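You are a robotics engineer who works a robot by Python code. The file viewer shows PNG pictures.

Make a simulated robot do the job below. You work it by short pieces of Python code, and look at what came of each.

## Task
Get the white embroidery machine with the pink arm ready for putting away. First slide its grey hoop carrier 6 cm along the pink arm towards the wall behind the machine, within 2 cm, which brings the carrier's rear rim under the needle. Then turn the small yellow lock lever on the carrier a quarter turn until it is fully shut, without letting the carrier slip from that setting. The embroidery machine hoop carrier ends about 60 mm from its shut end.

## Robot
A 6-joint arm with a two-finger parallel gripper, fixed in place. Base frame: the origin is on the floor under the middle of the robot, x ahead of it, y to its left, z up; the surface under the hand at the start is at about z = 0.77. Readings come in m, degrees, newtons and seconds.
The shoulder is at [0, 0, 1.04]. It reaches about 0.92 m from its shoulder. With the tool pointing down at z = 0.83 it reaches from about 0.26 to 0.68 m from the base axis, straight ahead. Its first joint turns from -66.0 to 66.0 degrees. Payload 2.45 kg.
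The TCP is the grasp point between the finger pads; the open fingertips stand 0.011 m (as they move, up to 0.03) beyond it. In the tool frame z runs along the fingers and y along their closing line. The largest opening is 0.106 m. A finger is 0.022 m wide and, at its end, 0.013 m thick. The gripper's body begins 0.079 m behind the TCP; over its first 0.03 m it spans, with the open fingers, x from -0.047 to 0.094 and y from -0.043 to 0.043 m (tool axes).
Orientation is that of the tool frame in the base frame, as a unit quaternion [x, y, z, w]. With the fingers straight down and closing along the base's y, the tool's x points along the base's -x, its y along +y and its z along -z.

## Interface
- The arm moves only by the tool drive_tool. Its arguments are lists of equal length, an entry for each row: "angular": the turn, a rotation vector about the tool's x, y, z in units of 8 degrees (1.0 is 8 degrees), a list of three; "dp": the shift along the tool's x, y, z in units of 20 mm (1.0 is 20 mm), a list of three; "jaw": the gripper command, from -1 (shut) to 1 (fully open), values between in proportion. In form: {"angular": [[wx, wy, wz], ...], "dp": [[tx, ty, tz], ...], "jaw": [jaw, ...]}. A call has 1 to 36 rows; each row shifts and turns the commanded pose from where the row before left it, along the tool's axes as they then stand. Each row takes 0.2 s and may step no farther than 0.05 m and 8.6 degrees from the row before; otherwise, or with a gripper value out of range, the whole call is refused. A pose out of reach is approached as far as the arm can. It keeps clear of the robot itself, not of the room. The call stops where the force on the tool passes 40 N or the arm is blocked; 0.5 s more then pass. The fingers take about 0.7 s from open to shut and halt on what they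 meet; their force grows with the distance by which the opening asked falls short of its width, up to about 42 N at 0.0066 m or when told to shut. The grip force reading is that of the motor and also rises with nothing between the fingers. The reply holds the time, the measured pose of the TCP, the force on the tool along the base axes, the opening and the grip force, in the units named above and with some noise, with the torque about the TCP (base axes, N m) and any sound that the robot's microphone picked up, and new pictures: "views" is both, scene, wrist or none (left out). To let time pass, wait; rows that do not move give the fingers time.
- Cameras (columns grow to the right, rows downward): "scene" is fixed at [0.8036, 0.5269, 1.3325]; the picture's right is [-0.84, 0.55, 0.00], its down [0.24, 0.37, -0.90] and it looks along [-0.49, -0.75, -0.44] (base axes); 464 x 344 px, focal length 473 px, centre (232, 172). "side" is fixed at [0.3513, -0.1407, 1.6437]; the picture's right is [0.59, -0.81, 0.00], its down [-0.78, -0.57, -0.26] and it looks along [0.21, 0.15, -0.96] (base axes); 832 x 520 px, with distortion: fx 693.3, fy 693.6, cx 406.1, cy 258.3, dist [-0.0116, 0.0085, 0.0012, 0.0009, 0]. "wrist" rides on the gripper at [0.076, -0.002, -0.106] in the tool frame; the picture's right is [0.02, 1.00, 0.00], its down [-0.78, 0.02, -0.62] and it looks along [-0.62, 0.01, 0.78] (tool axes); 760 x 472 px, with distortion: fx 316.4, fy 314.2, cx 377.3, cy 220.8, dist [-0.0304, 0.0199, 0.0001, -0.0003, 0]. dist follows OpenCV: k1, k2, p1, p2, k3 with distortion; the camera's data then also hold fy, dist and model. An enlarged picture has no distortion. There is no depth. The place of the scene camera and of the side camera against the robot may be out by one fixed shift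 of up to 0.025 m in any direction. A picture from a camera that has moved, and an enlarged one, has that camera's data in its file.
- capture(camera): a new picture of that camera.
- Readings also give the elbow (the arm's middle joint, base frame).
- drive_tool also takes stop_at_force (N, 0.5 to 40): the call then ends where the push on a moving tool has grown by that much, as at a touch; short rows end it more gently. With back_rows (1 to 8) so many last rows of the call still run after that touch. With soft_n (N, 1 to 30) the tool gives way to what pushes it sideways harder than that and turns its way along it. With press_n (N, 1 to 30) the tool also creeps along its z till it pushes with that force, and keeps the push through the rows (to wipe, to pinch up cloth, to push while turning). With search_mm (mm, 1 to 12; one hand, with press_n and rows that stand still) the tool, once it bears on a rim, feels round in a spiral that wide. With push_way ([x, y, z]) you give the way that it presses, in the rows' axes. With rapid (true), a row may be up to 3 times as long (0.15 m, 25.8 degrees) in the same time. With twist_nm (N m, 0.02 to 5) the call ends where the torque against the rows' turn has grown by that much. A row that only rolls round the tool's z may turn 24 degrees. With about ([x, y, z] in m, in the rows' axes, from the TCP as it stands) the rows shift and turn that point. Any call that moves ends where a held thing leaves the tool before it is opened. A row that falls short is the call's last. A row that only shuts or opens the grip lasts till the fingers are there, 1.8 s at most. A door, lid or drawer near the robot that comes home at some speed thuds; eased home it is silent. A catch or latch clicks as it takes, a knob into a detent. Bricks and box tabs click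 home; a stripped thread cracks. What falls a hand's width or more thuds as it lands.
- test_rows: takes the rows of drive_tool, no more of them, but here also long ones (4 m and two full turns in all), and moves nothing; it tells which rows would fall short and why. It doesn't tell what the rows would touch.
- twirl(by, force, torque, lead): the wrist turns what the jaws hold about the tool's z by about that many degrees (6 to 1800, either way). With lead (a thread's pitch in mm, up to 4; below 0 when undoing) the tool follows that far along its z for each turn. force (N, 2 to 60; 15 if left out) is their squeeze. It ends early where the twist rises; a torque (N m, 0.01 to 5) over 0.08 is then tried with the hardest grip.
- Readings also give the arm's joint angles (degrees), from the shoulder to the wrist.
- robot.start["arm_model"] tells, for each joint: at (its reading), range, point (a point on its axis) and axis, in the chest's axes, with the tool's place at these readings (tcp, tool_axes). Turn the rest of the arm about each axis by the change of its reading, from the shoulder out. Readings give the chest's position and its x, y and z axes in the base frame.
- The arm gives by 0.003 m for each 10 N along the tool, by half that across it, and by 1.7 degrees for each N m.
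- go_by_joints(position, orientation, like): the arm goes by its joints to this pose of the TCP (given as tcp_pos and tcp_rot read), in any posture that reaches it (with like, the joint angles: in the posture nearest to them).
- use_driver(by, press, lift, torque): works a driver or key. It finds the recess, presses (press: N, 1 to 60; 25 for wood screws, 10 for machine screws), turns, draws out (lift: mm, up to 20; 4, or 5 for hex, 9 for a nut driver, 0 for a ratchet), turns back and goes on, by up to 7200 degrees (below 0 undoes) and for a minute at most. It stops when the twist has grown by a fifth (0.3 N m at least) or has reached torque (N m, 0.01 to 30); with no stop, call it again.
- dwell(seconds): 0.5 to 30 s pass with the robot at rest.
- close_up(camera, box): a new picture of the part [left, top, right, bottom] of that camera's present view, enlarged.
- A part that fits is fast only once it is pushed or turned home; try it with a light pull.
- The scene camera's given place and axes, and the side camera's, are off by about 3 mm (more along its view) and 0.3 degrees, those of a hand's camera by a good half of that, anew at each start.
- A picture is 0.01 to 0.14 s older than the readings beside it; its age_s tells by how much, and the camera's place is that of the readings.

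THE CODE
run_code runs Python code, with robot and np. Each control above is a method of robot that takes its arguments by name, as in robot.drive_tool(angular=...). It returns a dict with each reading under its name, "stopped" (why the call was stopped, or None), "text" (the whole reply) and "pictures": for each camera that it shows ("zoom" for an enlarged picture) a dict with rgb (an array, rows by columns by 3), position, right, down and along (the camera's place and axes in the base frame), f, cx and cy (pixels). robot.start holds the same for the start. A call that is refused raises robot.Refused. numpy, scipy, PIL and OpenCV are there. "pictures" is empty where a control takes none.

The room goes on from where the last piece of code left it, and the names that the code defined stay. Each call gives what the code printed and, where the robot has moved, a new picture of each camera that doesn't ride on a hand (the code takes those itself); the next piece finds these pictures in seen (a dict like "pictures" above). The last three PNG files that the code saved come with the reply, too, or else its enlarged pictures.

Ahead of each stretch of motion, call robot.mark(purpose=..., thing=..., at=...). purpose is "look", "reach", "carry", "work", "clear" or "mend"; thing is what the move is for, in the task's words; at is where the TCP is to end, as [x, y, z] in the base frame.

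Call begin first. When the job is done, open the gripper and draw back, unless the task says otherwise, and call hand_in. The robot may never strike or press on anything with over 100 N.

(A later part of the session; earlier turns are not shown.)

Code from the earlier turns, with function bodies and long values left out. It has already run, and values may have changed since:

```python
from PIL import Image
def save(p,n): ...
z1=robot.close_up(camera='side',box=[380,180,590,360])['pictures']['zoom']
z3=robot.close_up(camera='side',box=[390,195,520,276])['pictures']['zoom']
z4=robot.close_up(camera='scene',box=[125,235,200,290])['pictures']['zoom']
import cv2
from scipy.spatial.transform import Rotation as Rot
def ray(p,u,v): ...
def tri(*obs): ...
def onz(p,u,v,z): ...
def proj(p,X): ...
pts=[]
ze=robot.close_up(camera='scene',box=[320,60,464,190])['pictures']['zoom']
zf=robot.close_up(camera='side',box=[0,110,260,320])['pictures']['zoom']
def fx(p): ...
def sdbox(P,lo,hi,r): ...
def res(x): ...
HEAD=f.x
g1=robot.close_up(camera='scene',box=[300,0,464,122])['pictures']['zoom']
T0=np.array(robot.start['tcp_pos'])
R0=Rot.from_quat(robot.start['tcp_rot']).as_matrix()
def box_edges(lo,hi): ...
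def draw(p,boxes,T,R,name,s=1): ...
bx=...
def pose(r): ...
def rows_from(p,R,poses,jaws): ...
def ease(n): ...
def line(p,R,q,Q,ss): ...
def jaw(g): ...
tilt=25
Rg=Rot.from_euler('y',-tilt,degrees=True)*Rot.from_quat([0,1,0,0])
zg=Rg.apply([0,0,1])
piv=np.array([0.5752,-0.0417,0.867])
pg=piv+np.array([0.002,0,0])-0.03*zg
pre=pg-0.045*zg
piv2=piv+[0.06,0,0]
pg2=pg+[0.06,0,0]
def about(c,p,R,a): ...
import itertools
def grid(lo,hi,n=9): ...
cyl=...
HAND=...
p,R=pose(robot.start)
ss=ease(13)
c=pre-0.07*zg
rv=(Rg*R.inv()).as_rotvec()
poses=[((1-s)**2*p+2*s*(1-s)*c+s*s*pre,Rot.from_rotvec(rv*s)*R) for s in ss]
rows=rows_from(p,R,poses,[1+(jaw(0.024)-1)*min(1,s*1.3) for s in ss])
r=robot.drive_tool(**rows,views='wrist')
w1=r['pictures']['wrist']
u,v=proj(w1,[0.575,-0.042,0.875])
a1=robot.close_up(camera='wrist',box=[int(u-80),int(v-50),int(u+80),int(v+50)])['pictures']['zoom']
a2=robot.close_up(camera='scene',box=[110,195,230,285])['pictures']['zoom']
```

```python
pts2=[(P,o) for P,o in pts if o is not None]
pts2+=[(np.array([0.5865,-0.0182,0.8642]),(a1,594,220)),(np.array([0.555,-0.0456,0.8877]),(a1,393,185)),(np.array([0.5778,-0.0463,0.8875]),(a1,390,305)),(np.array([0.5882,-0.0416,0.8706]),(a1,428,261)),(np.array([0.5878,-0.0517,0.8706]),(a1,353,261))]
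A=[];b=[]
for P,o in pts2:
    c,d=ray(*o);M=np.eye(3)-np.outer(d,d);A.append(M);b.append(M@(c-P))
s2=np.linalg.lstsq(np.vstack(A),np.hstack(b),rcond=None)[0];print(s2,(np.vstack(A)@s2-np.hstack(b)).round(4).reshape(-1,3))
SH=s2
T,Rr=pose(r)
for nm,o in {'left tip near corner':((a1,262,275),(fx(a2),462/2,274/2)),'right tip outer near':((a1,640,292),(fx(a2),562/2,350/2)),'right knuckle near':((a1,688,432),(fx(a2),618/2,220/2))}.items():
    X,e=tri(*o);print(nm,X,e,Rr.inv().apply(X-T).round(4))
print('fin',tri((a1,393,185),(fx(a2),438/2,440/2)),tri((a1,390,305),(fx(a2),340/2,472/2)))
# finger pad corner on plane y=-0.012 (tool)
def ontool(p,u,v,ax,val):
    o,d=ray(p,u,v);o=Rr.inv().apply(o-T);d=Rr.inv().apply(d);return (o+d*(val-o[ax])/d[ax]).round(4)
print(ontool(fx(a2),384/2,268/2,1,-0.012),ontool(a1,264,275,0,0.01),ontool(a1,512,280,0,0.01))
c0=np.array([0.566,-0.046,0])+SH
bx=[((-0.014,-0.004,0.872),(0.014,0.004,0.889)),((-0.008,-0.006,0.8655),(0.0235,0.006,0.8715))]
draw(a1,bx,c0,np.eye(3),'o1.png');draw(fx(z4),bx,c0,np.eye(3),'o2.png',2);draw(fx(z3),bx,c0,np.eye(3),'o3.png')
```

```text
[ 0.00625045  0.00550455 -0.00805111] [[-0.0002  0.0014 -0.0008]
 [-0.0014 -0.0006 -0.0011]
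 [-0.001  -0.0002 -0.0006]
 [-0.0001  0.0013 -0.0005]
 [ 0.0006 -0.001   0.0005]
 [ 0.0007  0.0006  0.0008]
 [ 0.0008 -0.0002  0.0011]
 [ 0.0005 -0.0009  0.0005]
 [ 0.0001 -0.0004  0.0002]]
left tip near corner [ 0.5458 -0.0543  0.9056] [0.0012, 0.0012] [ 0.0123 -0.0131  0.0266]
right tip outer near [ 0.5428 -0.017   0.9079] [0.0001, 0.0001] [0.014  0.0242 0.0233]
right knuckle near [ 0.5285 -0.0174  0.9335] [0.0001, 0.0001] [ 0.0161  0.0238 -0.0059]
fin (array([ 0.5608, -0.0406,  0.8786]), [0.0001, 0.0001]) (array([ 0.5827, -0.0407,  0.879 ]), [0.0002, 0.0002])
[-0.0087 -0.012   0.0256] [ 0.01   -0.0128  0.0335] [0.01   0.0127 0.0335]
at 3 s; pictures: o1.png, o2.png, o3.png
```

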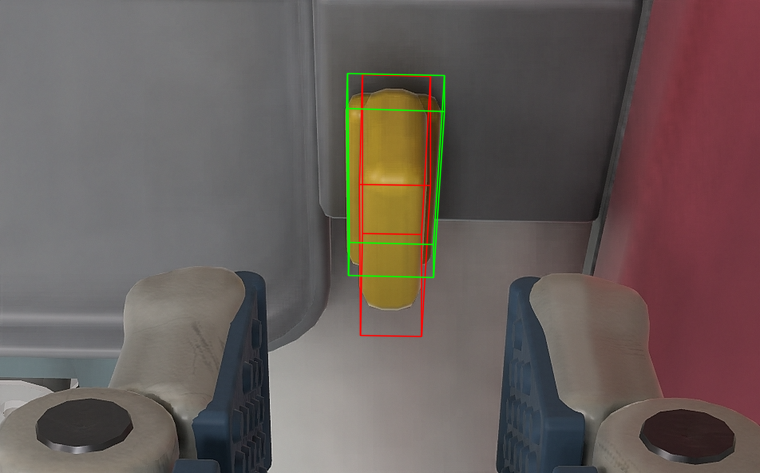

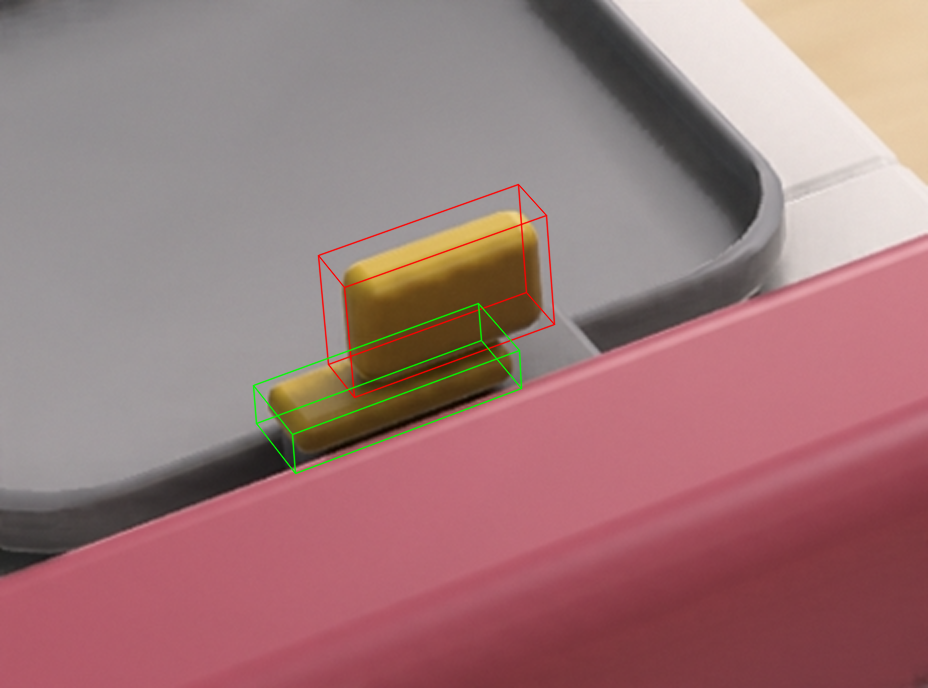

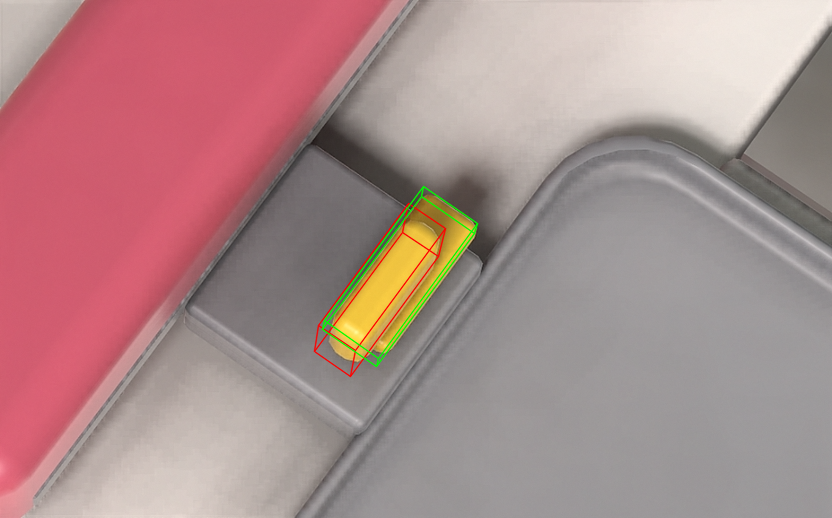

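```python
piv=np.array([0.574,-0.0408,0.867]);pg=piv+np.array([0.002,0,0])-0.03*zg
robot.mark(purpose='reach',thing='yellow lock lever on the grey hoop carrier',at=pg.round(4).tolist())
p,R=pose(r)
poses=line(p,R,pg,Rg,ease(6))
r=robot.drive_tool(**rows_from(p,R,poses,[jaw(0.024)]*6),stop_at_force=8);print(r['text'])
if not r['stopped']:
    r=robot.drive_tool(angular=[[0,0,0]]*2,dp=[[0,0,0]]*2,jaw=[-1,-1],views='wrist');print(r['text'])
def look(n):
    global a1,a2,a3
    a1=robot.close_up(camera='wrist',box=[275,100,475,225])['pictures']['zoom'];save(a1,n+'1.png')
    a2=robot.close_up(camera='scene',box=[45,205,205,323])['pictures']['zoom'];Image.fromarray(a2['rgb']).resize((928,688),Image.LANCZOS).save(n+'2.png')
look('b')
```

```text
time: 5.3
tcp_pos: [0.5641, -0.0407, 0.8935]
tcp_rot: [-0.001, 0.976, 0.001, 0.216]
wrist_force: [-0.2, 0.0, 0.7]
wrist_torque: [0.0, 0.0, -0.02]
finger_gap: 0.0239
grip_force: 0.0
joint angles: [5.0, 32.4, 0.0, 135.3, 2.4, 65.2, -5.6]
elbow: [0.1672, -0.018, 1.3037]
joints allow a turn about the tool's z of: [170.0, -160.0]
chest position: [-0.0012, -0.0004, 1.0407]
chest axes: [[1.0, 0.0, 0.0], [0.0, 1.0, 0.0], [0.0, 0.0, 1.0]]
time: 6.5
tcp_pos: [0.5642, -0.0406, 0.8935]
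tcp_rot: [-0.001, 0.976, 0.001, 0.216]
wrist_force: [0.7, -0.6, 0.7]
mean force: [0.13, -0.14, 0.15]
wrist_torque: [0.0, 0.01, 0.01]
finger_gap: 0.008
grip_force: 41.1
joint angles: [5.0, 32.4, 0.0, 135.3, 2.5, 65.2, -5.6]
elbow: [0.1672, -0.018, 1.3037]
joints allow a turn about the tool's z of: [170.0, -160.0]
chest position: [-0.0012, -0.0004, 1.0407]
chest axes: [[1.0, 0.0, 0.0], [0.0, 1.0, 0.0], [0.0, 0.0, 1.0]]
at 7 s; pictures: scene, side, b1.png, b2.png
```

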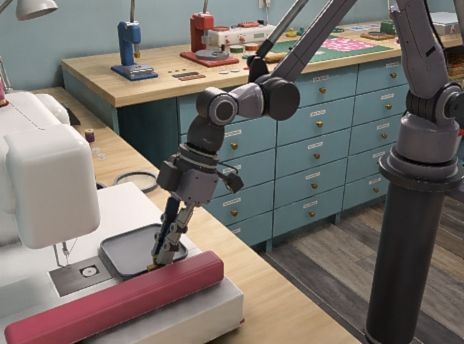

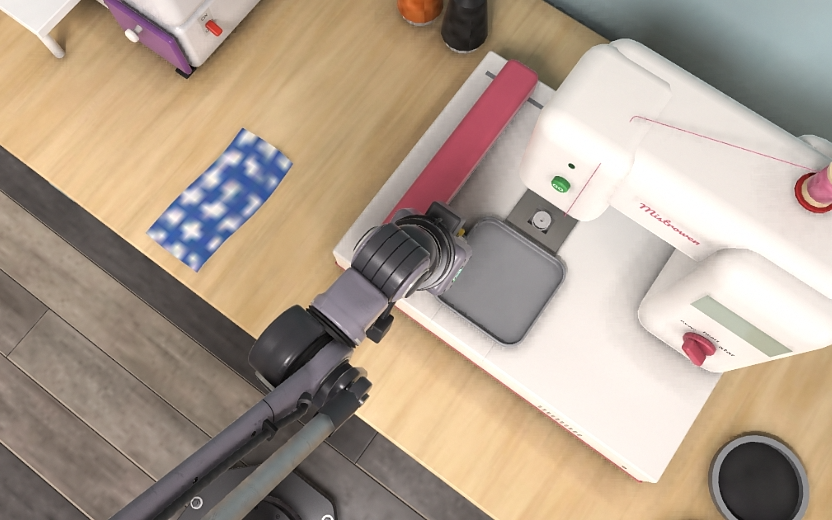

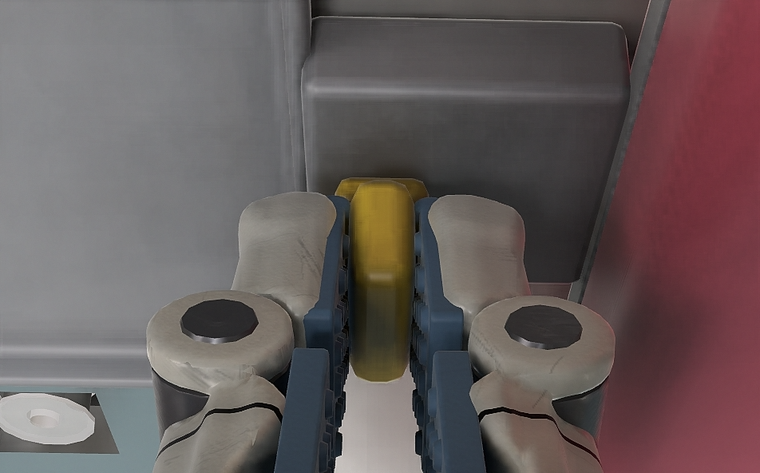

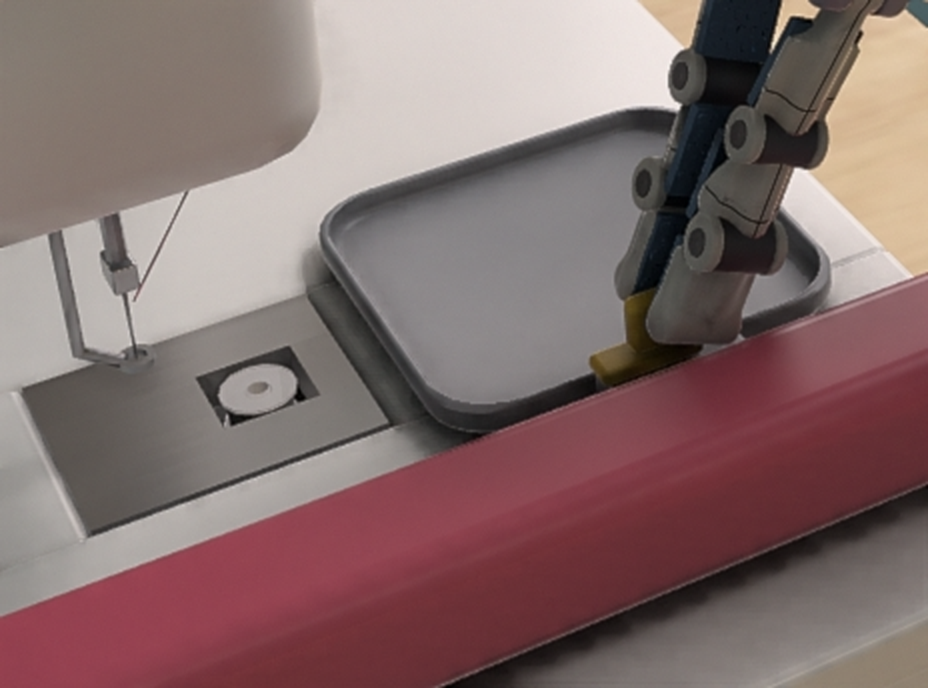

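```python
b1,b2=a1,a2
p,R=pose(r);pgrip=p.copy()
tgt=p+[0.060,0,0]
robot.mark(purpose='work',thing='grey hoop carrier',at=tgt.round(4).tolist())
poses=line(p,R,tgt,R,ease(12))+[(tgt,R)]*2
r=robot.drive_tool(**rows_from(p,R,poses,[-1]*len(poses)),stop_at_force=18);print(r['text'])
look('c')
```

```text
time: 10.0
tcp_pos: [0.6219, -0.0415, 0.8945]
tcp_rot: [-0.001, 0.976, 0.001, 0.216]
wrist_force: [0.6, 0.6, 0.4]
mean force: [0.09, -0.33, -0.28]
wrist_torque: [0.02, 0.04, 0.01]
finger_gap: 0.008
grip_force: 42.7
joint angles: [4.5, 40.6, 0.0, 128.2, 2.2, 65.2, -5.0]
elbow: [0.2031, -0.0148, 1.2779]
joints allow a turn about the tool's z of: [170.0, -160.0]
chest position: [-0.0012, -0.0004, 1.0407]
chest axes: [[1.0, 0.0, 0.0], [0.0, 1.0, 0.0], [0.0, 0.0, 1.0]]
at 10 s; pictures: scene, side, c1.png, c2.png
```

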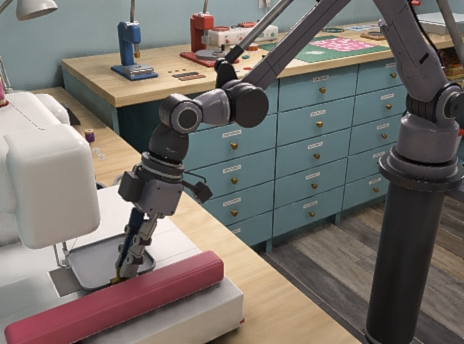

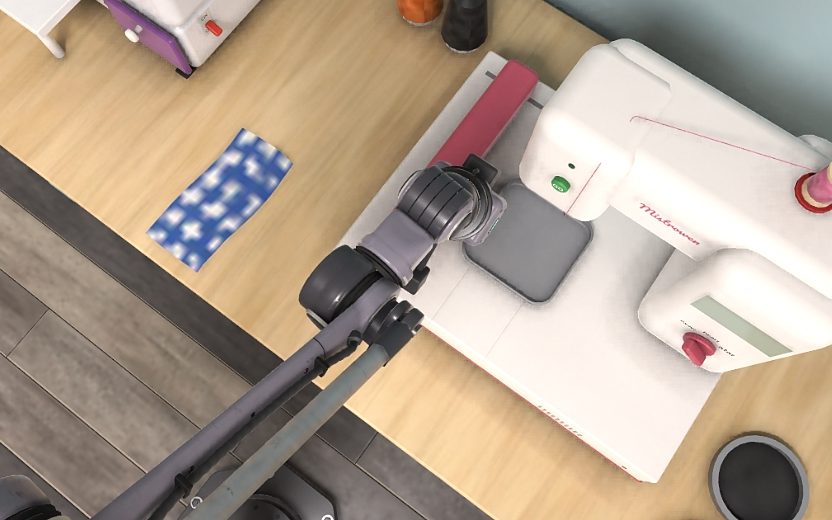

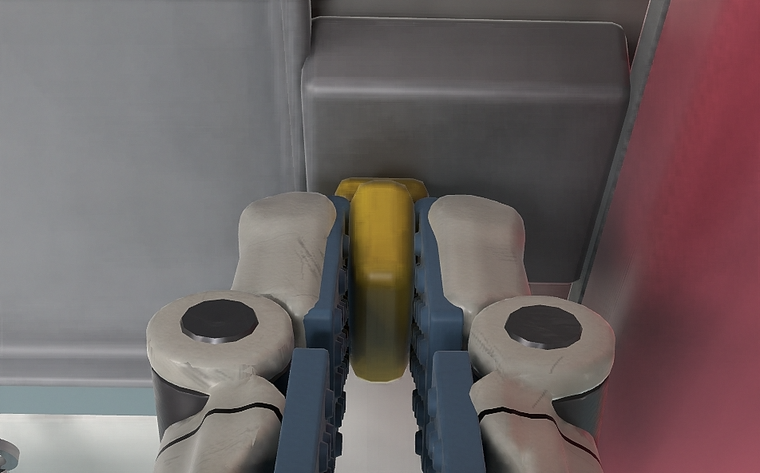

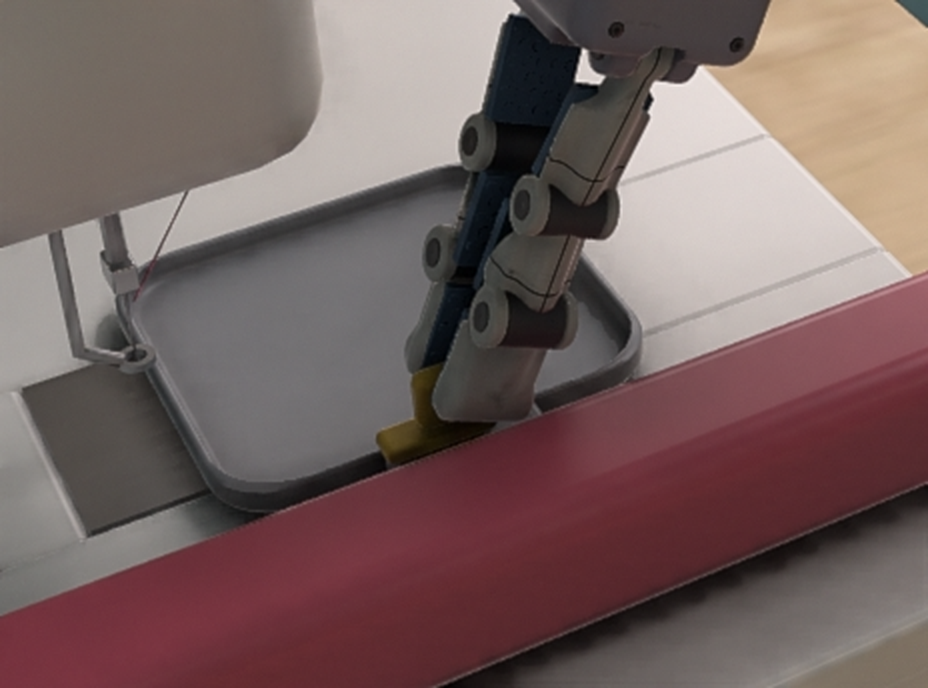

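```python
s1=robot.close_up(camera='side',box=[380,180,590,360])['pictures']['zoom']; save(s1,'s1.png')
p,R=pose(r);pslid=p.copy()
c=piv+(p-pgrip)
steps=[0.7,1,1.3,2,3,4]+[6]*10+[5,4,3,2]+[1.2]*7
angs=np.cumsum(steps);print(angs[-1],len(angs))
poses=[about(c,p,R,-a) for a in angs]
robot.mark(purpose='work',thing='yellow lock lever',at=about(c,p,R,-90)[0].round(4).tolist())
r=robot.drive_tool(**rows_from(p,R,poses,[-1]*len(poses)),twist_nm=0.4);print(r['text'],r['stopped'])
print('turned',np.degrees((pose(r)[1]*R.inv()).as_rotvec()))
look('d')
```

```text
94.40000000000002 27
time: 15.6
tcp_pos: [0.6325, -0.0327, 0.8942]
tcp_rot: [0.693, 0.688, -0.155, 0.151]
wrist_force: [0.2, -0.1, 0.4]
wrist_torque: [0.01, 0.03, 0.05]
finger_gap: 0.008
grip_force: 42.4
joint angles: [-5.7, 59.1, 0.0, 110.7, -24.9, 92.7, 95.4]
elbow: [0.2671, 0.028, 1.2006]
joints allow a turn about the tool's z of: [70.0, -260.0]
chest position: [-0.0012, -0.0004, 1.0407]
chest axes: [[1.0, 0.0, 0.0], [0.0, 1.0, 0.0], [0.0, 0.0, 1.0]]
stopped in row 26: the torque grew by the amount asked; the commanded pose is now the measured one stopped in row 26: the torque grew by the amount asked; the commanded pose is now the measured one
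turned [ -0.27141571   0.22564857 -90.60197945]
at 16 s; pictures: scene, side, s1.png, d1.png, d2.png
```

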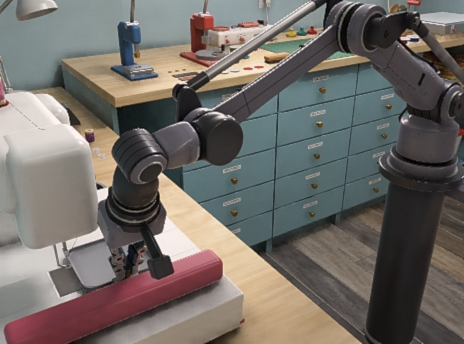

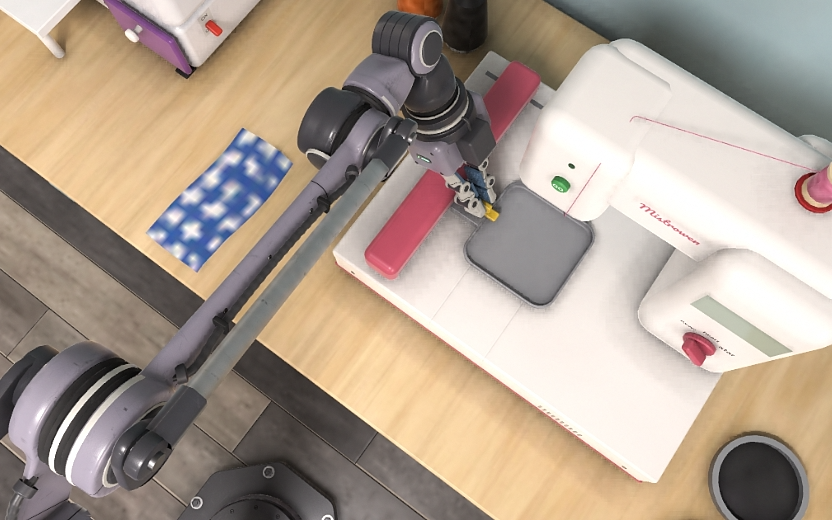

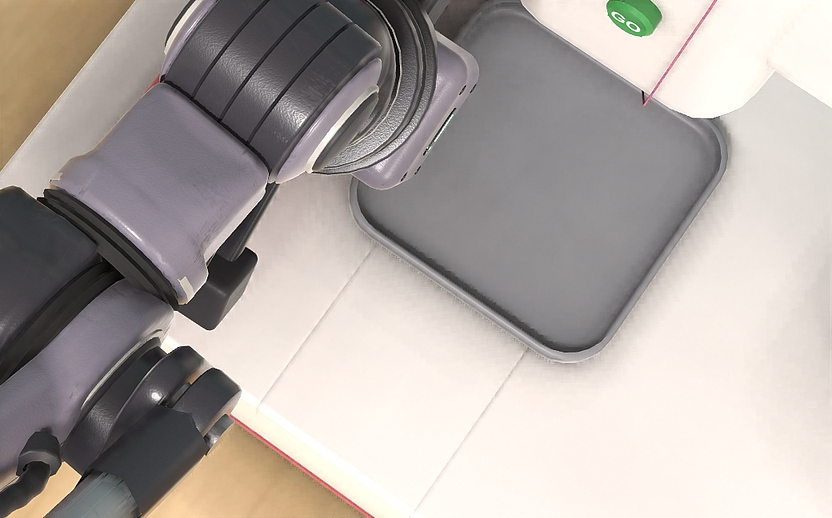

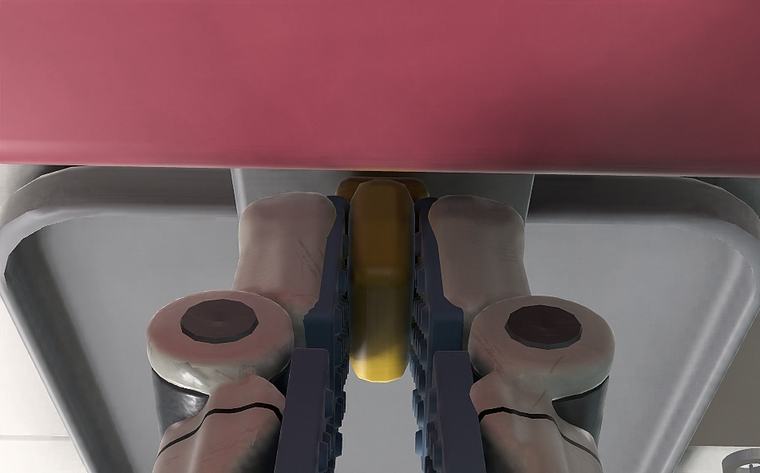

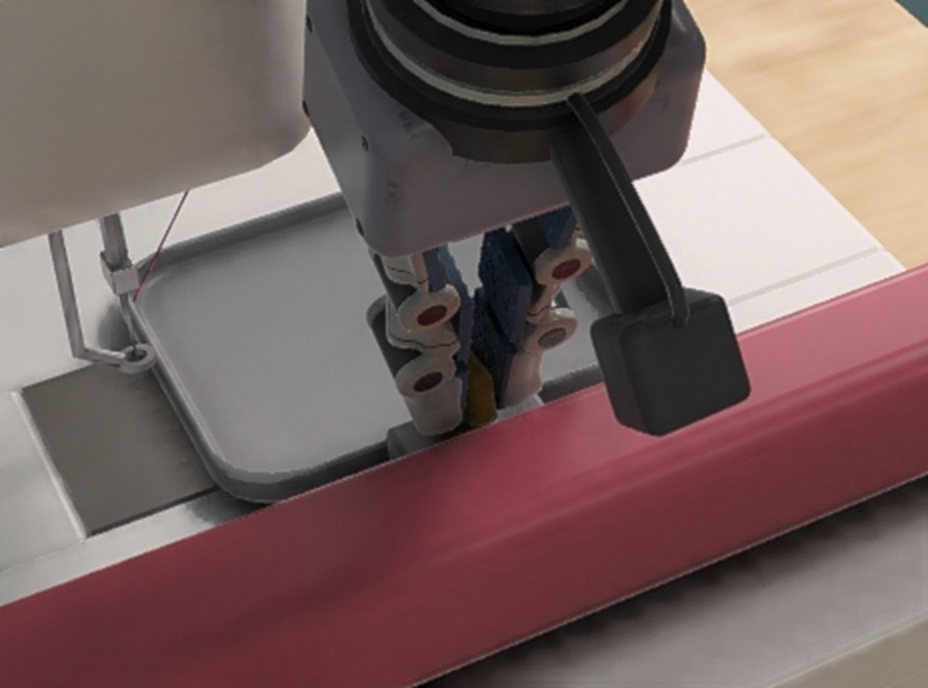

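```python
s2_=robot.close_up(camera='side',box=[380,180,590,360])['pictures']['zoom']; save(s2_,'s2.png')
def topview(p,z,res=0.0002):
    xs=np.arange(0.72,0.47,-res);ys=np.arange(0.08,-0.2,-res)
    X,Y=np.meshgrid(xs,ys,indexing='ij');Q=np.stack([X,Y,np.full_like(X,z)],-1)-(p['position']+SH)
    d=Q@p['along'];u=p['cx']+p['f']*(Q@p['right'])/d;v=p['cy']+p['f']*(Q@p['down'])/d
    return cv2.remap(np.asarray(p['rgb']).astype('uint8'),u.astype('float32'),v.astype('float32'),cv2.INTER_LINEAR)
def shift(pa,pb,z,x0,x1,y0,y1,res=0.0002):
    A=topview(pa,z);B=topview(pb,z)
    i0,i1=int((0.72-x1)/res),int((0.72-x0)/res);j0,j1=int((0.08-y1)/res),int((0.08-y0)/res)
    m=cv2.matchTemplate(B,A[i0:i1,j0:j1],cv2.TM_CCOEFF_NORMED);_,s,_,(j,i)=cv2.minMaxLoc(m)
    return round(-(i-i0)*res,4),round(-(j-j0)*res,4),round(s,2)
for q in (s1,s2_): print('hoop',shift(z1,q,0.851,0.50,0.55,-0.19,-0.14))
print('arm',shift(z1,s2_,0.875,0.49,0.54,-0.02,0.045))
Image.fromarray(np.hstack([topview(z1,0.865),topview(s2_,0.865)])).resize((1400,625)).save('tv.png')
```

```text
hoop (-0.0146, 0.0202, 0.68)
hoop (0.0066, -0.009, 0.67)
arm (0.0, -0.004, 0.95)
at 16 s; pictures: s2.png, tv.png
```

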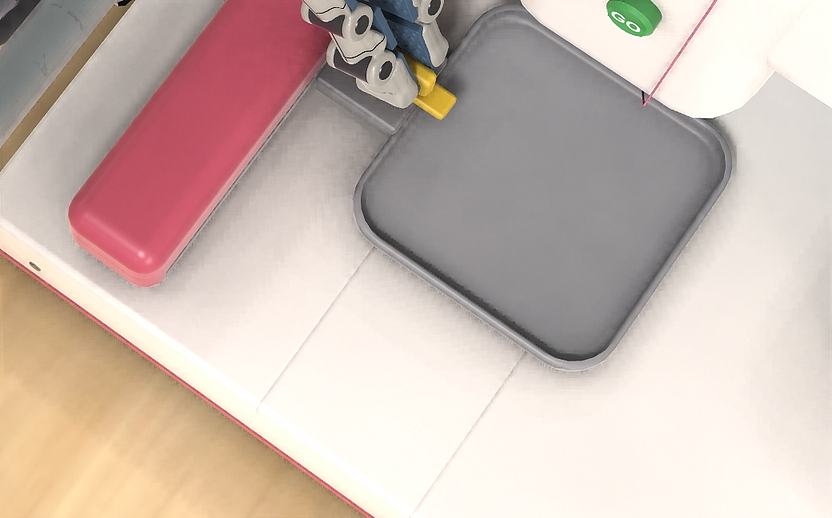

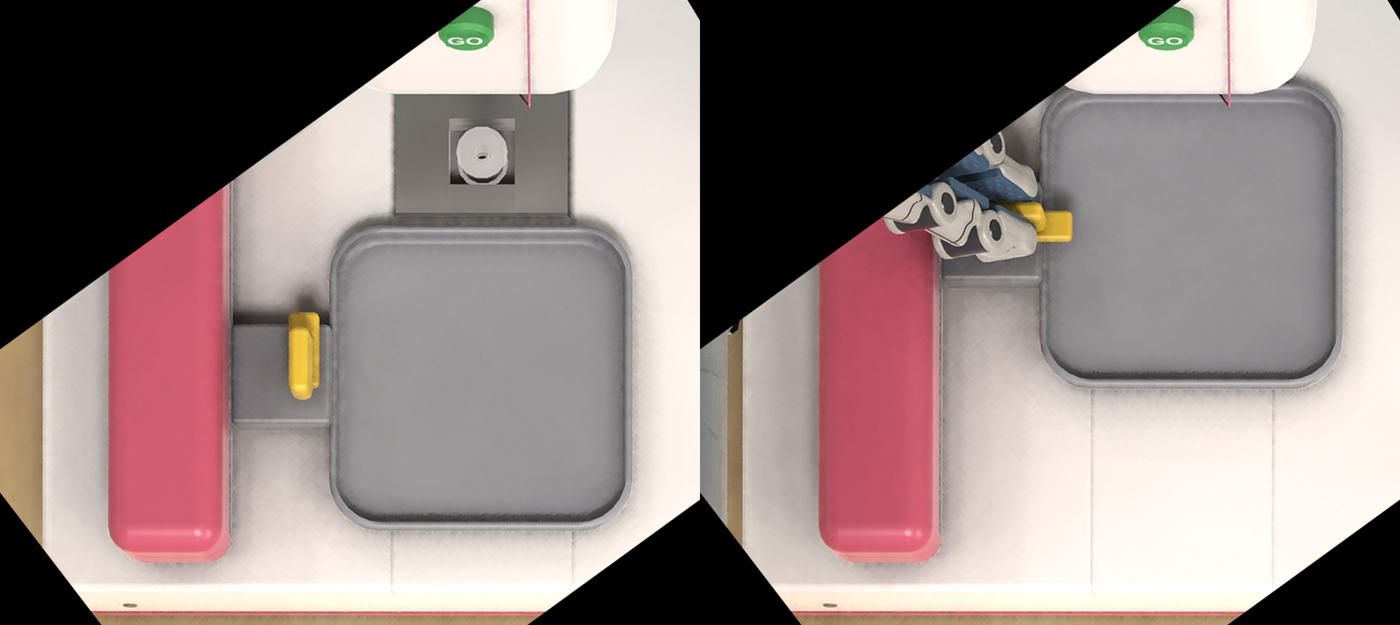

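```python
p,R=pose(r);zt=R.apply([0,0,1])
end=np.array([0.565,0.05,1.03]);cc=p-0.09*zt
robot.mark(purpose='clear',thing='yellow lock lever',at=end.tolist())
ss=ease(10)
poses=[(p,R)]+[((1-s)**2*p+2*s*(1-s)*cc+s*s*end,R) for s in ss]
print([round(float(sdbox(q+Q.apply(HAND),HEAD[:3],HEAD[3:6],HEAD[6]).min()),3) for q,Q in poses])
js=[jaw(0.026)]+[jaw(0.026+0.08*np.clip((s-0.3)/0.6,0,1)) for s in ss]
r=robot.drive_tool(**rows_from(p,R,poses,np.clip(js,-1,1)));print(r['text'],r['stopped'])
s3=robot.close_up(camera='side',box=[380,180,590,360])['pictures']['zoom']; save(s3,'s3.png')
Image.fromarray(np.hstack([topview(z1,0.856),topview(s3,0.856)])).resize((1400,625)).save('tv.png')
print('hoop',shift(z1,s3,0.851,0.503,0.58,-0.178,-0.05),'arm',shift(z1,s3,0.875,0.49,0.54,-0.02,0.045))
e2=robot.close_up(camera='scene',box=[45,205,205,323])['pictures']['zoom'];Image.fromarray(e2['rgb']).resize((928,688),Image.LANCZOS).save('e2.png')
```

```text
[0.028, 0.029, 0.035, 0.044, 0.056, 0.071, 0.088, 0.104, 0.118, 0.127, 0.131]
time: 18.5
tcp_pos: [0.565, 0.0504, 1.0307]
tcp_rot: [0.692, 0.689, -0.153, 0.152]
wrist_force: [0.2, -0.4, 0.7]
wrist_torque: [0.0, -0.06, -0.02]
finger_gap: 0.1061
grip_force: 0.1
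joint angles: [-14.5, 39.7, 0.0, 98.9, -24.2, 96.3, 103.4]
elbow: [0.1953, 0.0484, 1.2805]
joints allow a turn about the tool's z of: [60.0, -270.0]
chest position: [-0.0012, -0.0004, 1.0407]
chest axes: [[1.0, 0.0, 0.0], [0.0, 1.0, 0.0], [0.0, 0.0, 1.0]] None
hoop (0.058, -0.0042, 0.92) arm (0.0, -0.004, 0.98)
at 18 s; pictures: scene, side, s3.png, tv.png, e2.png
```

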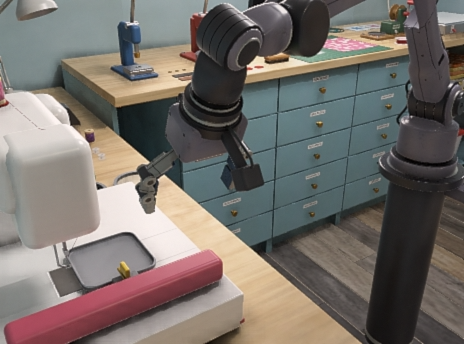

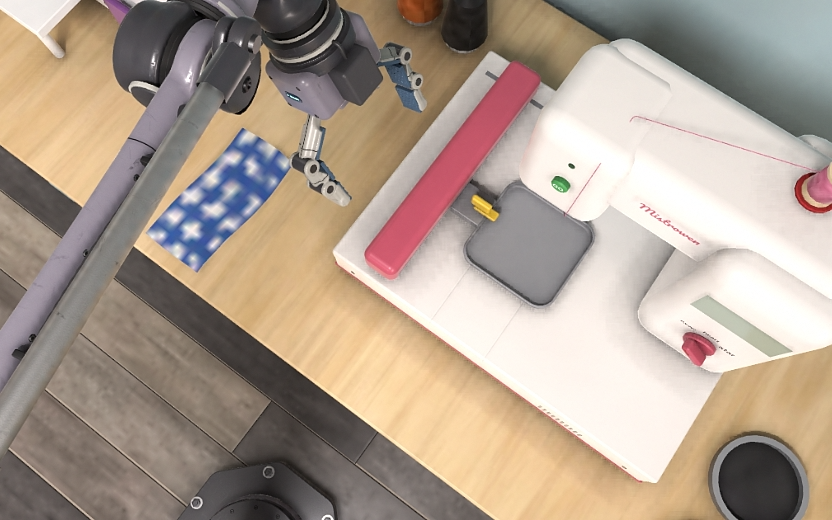

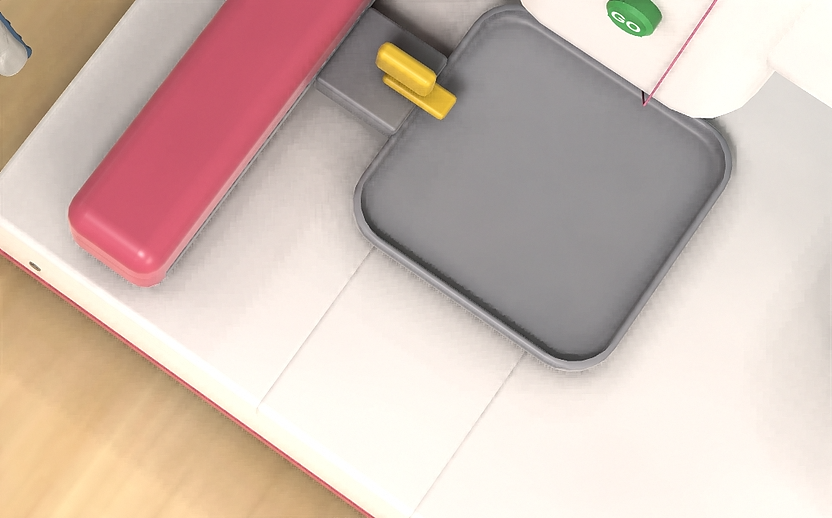

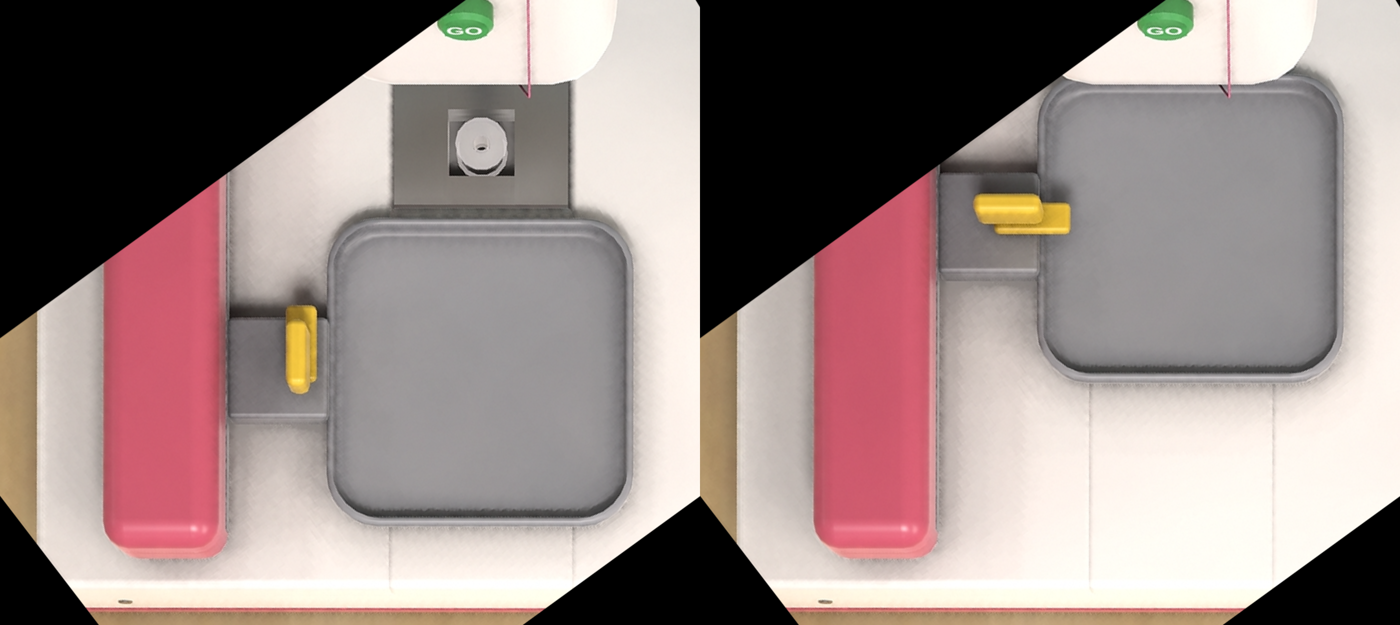

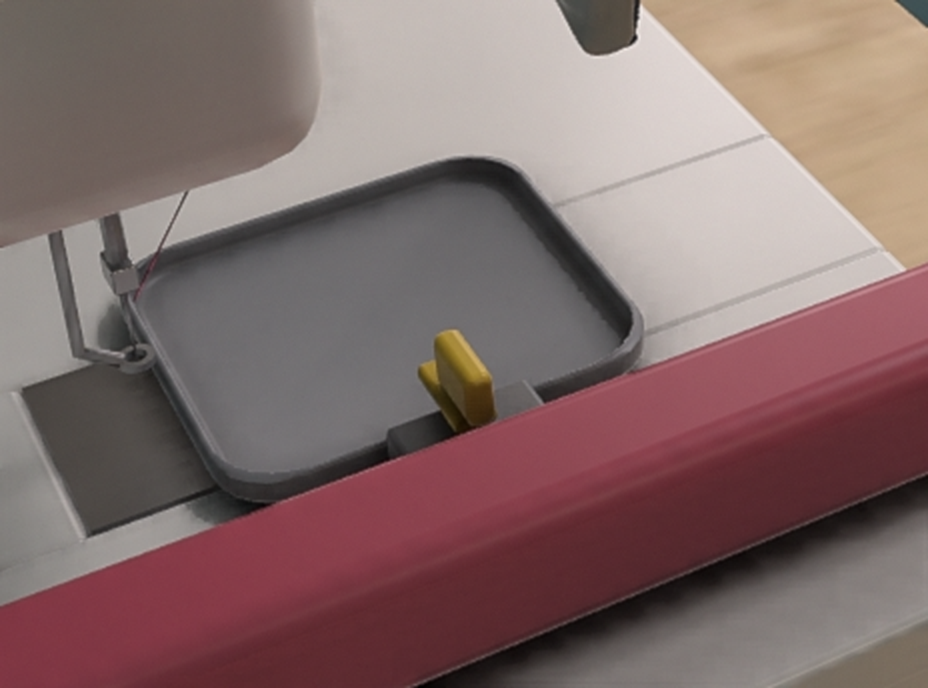

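Request:
hand_in()

```text
Handed in.
```

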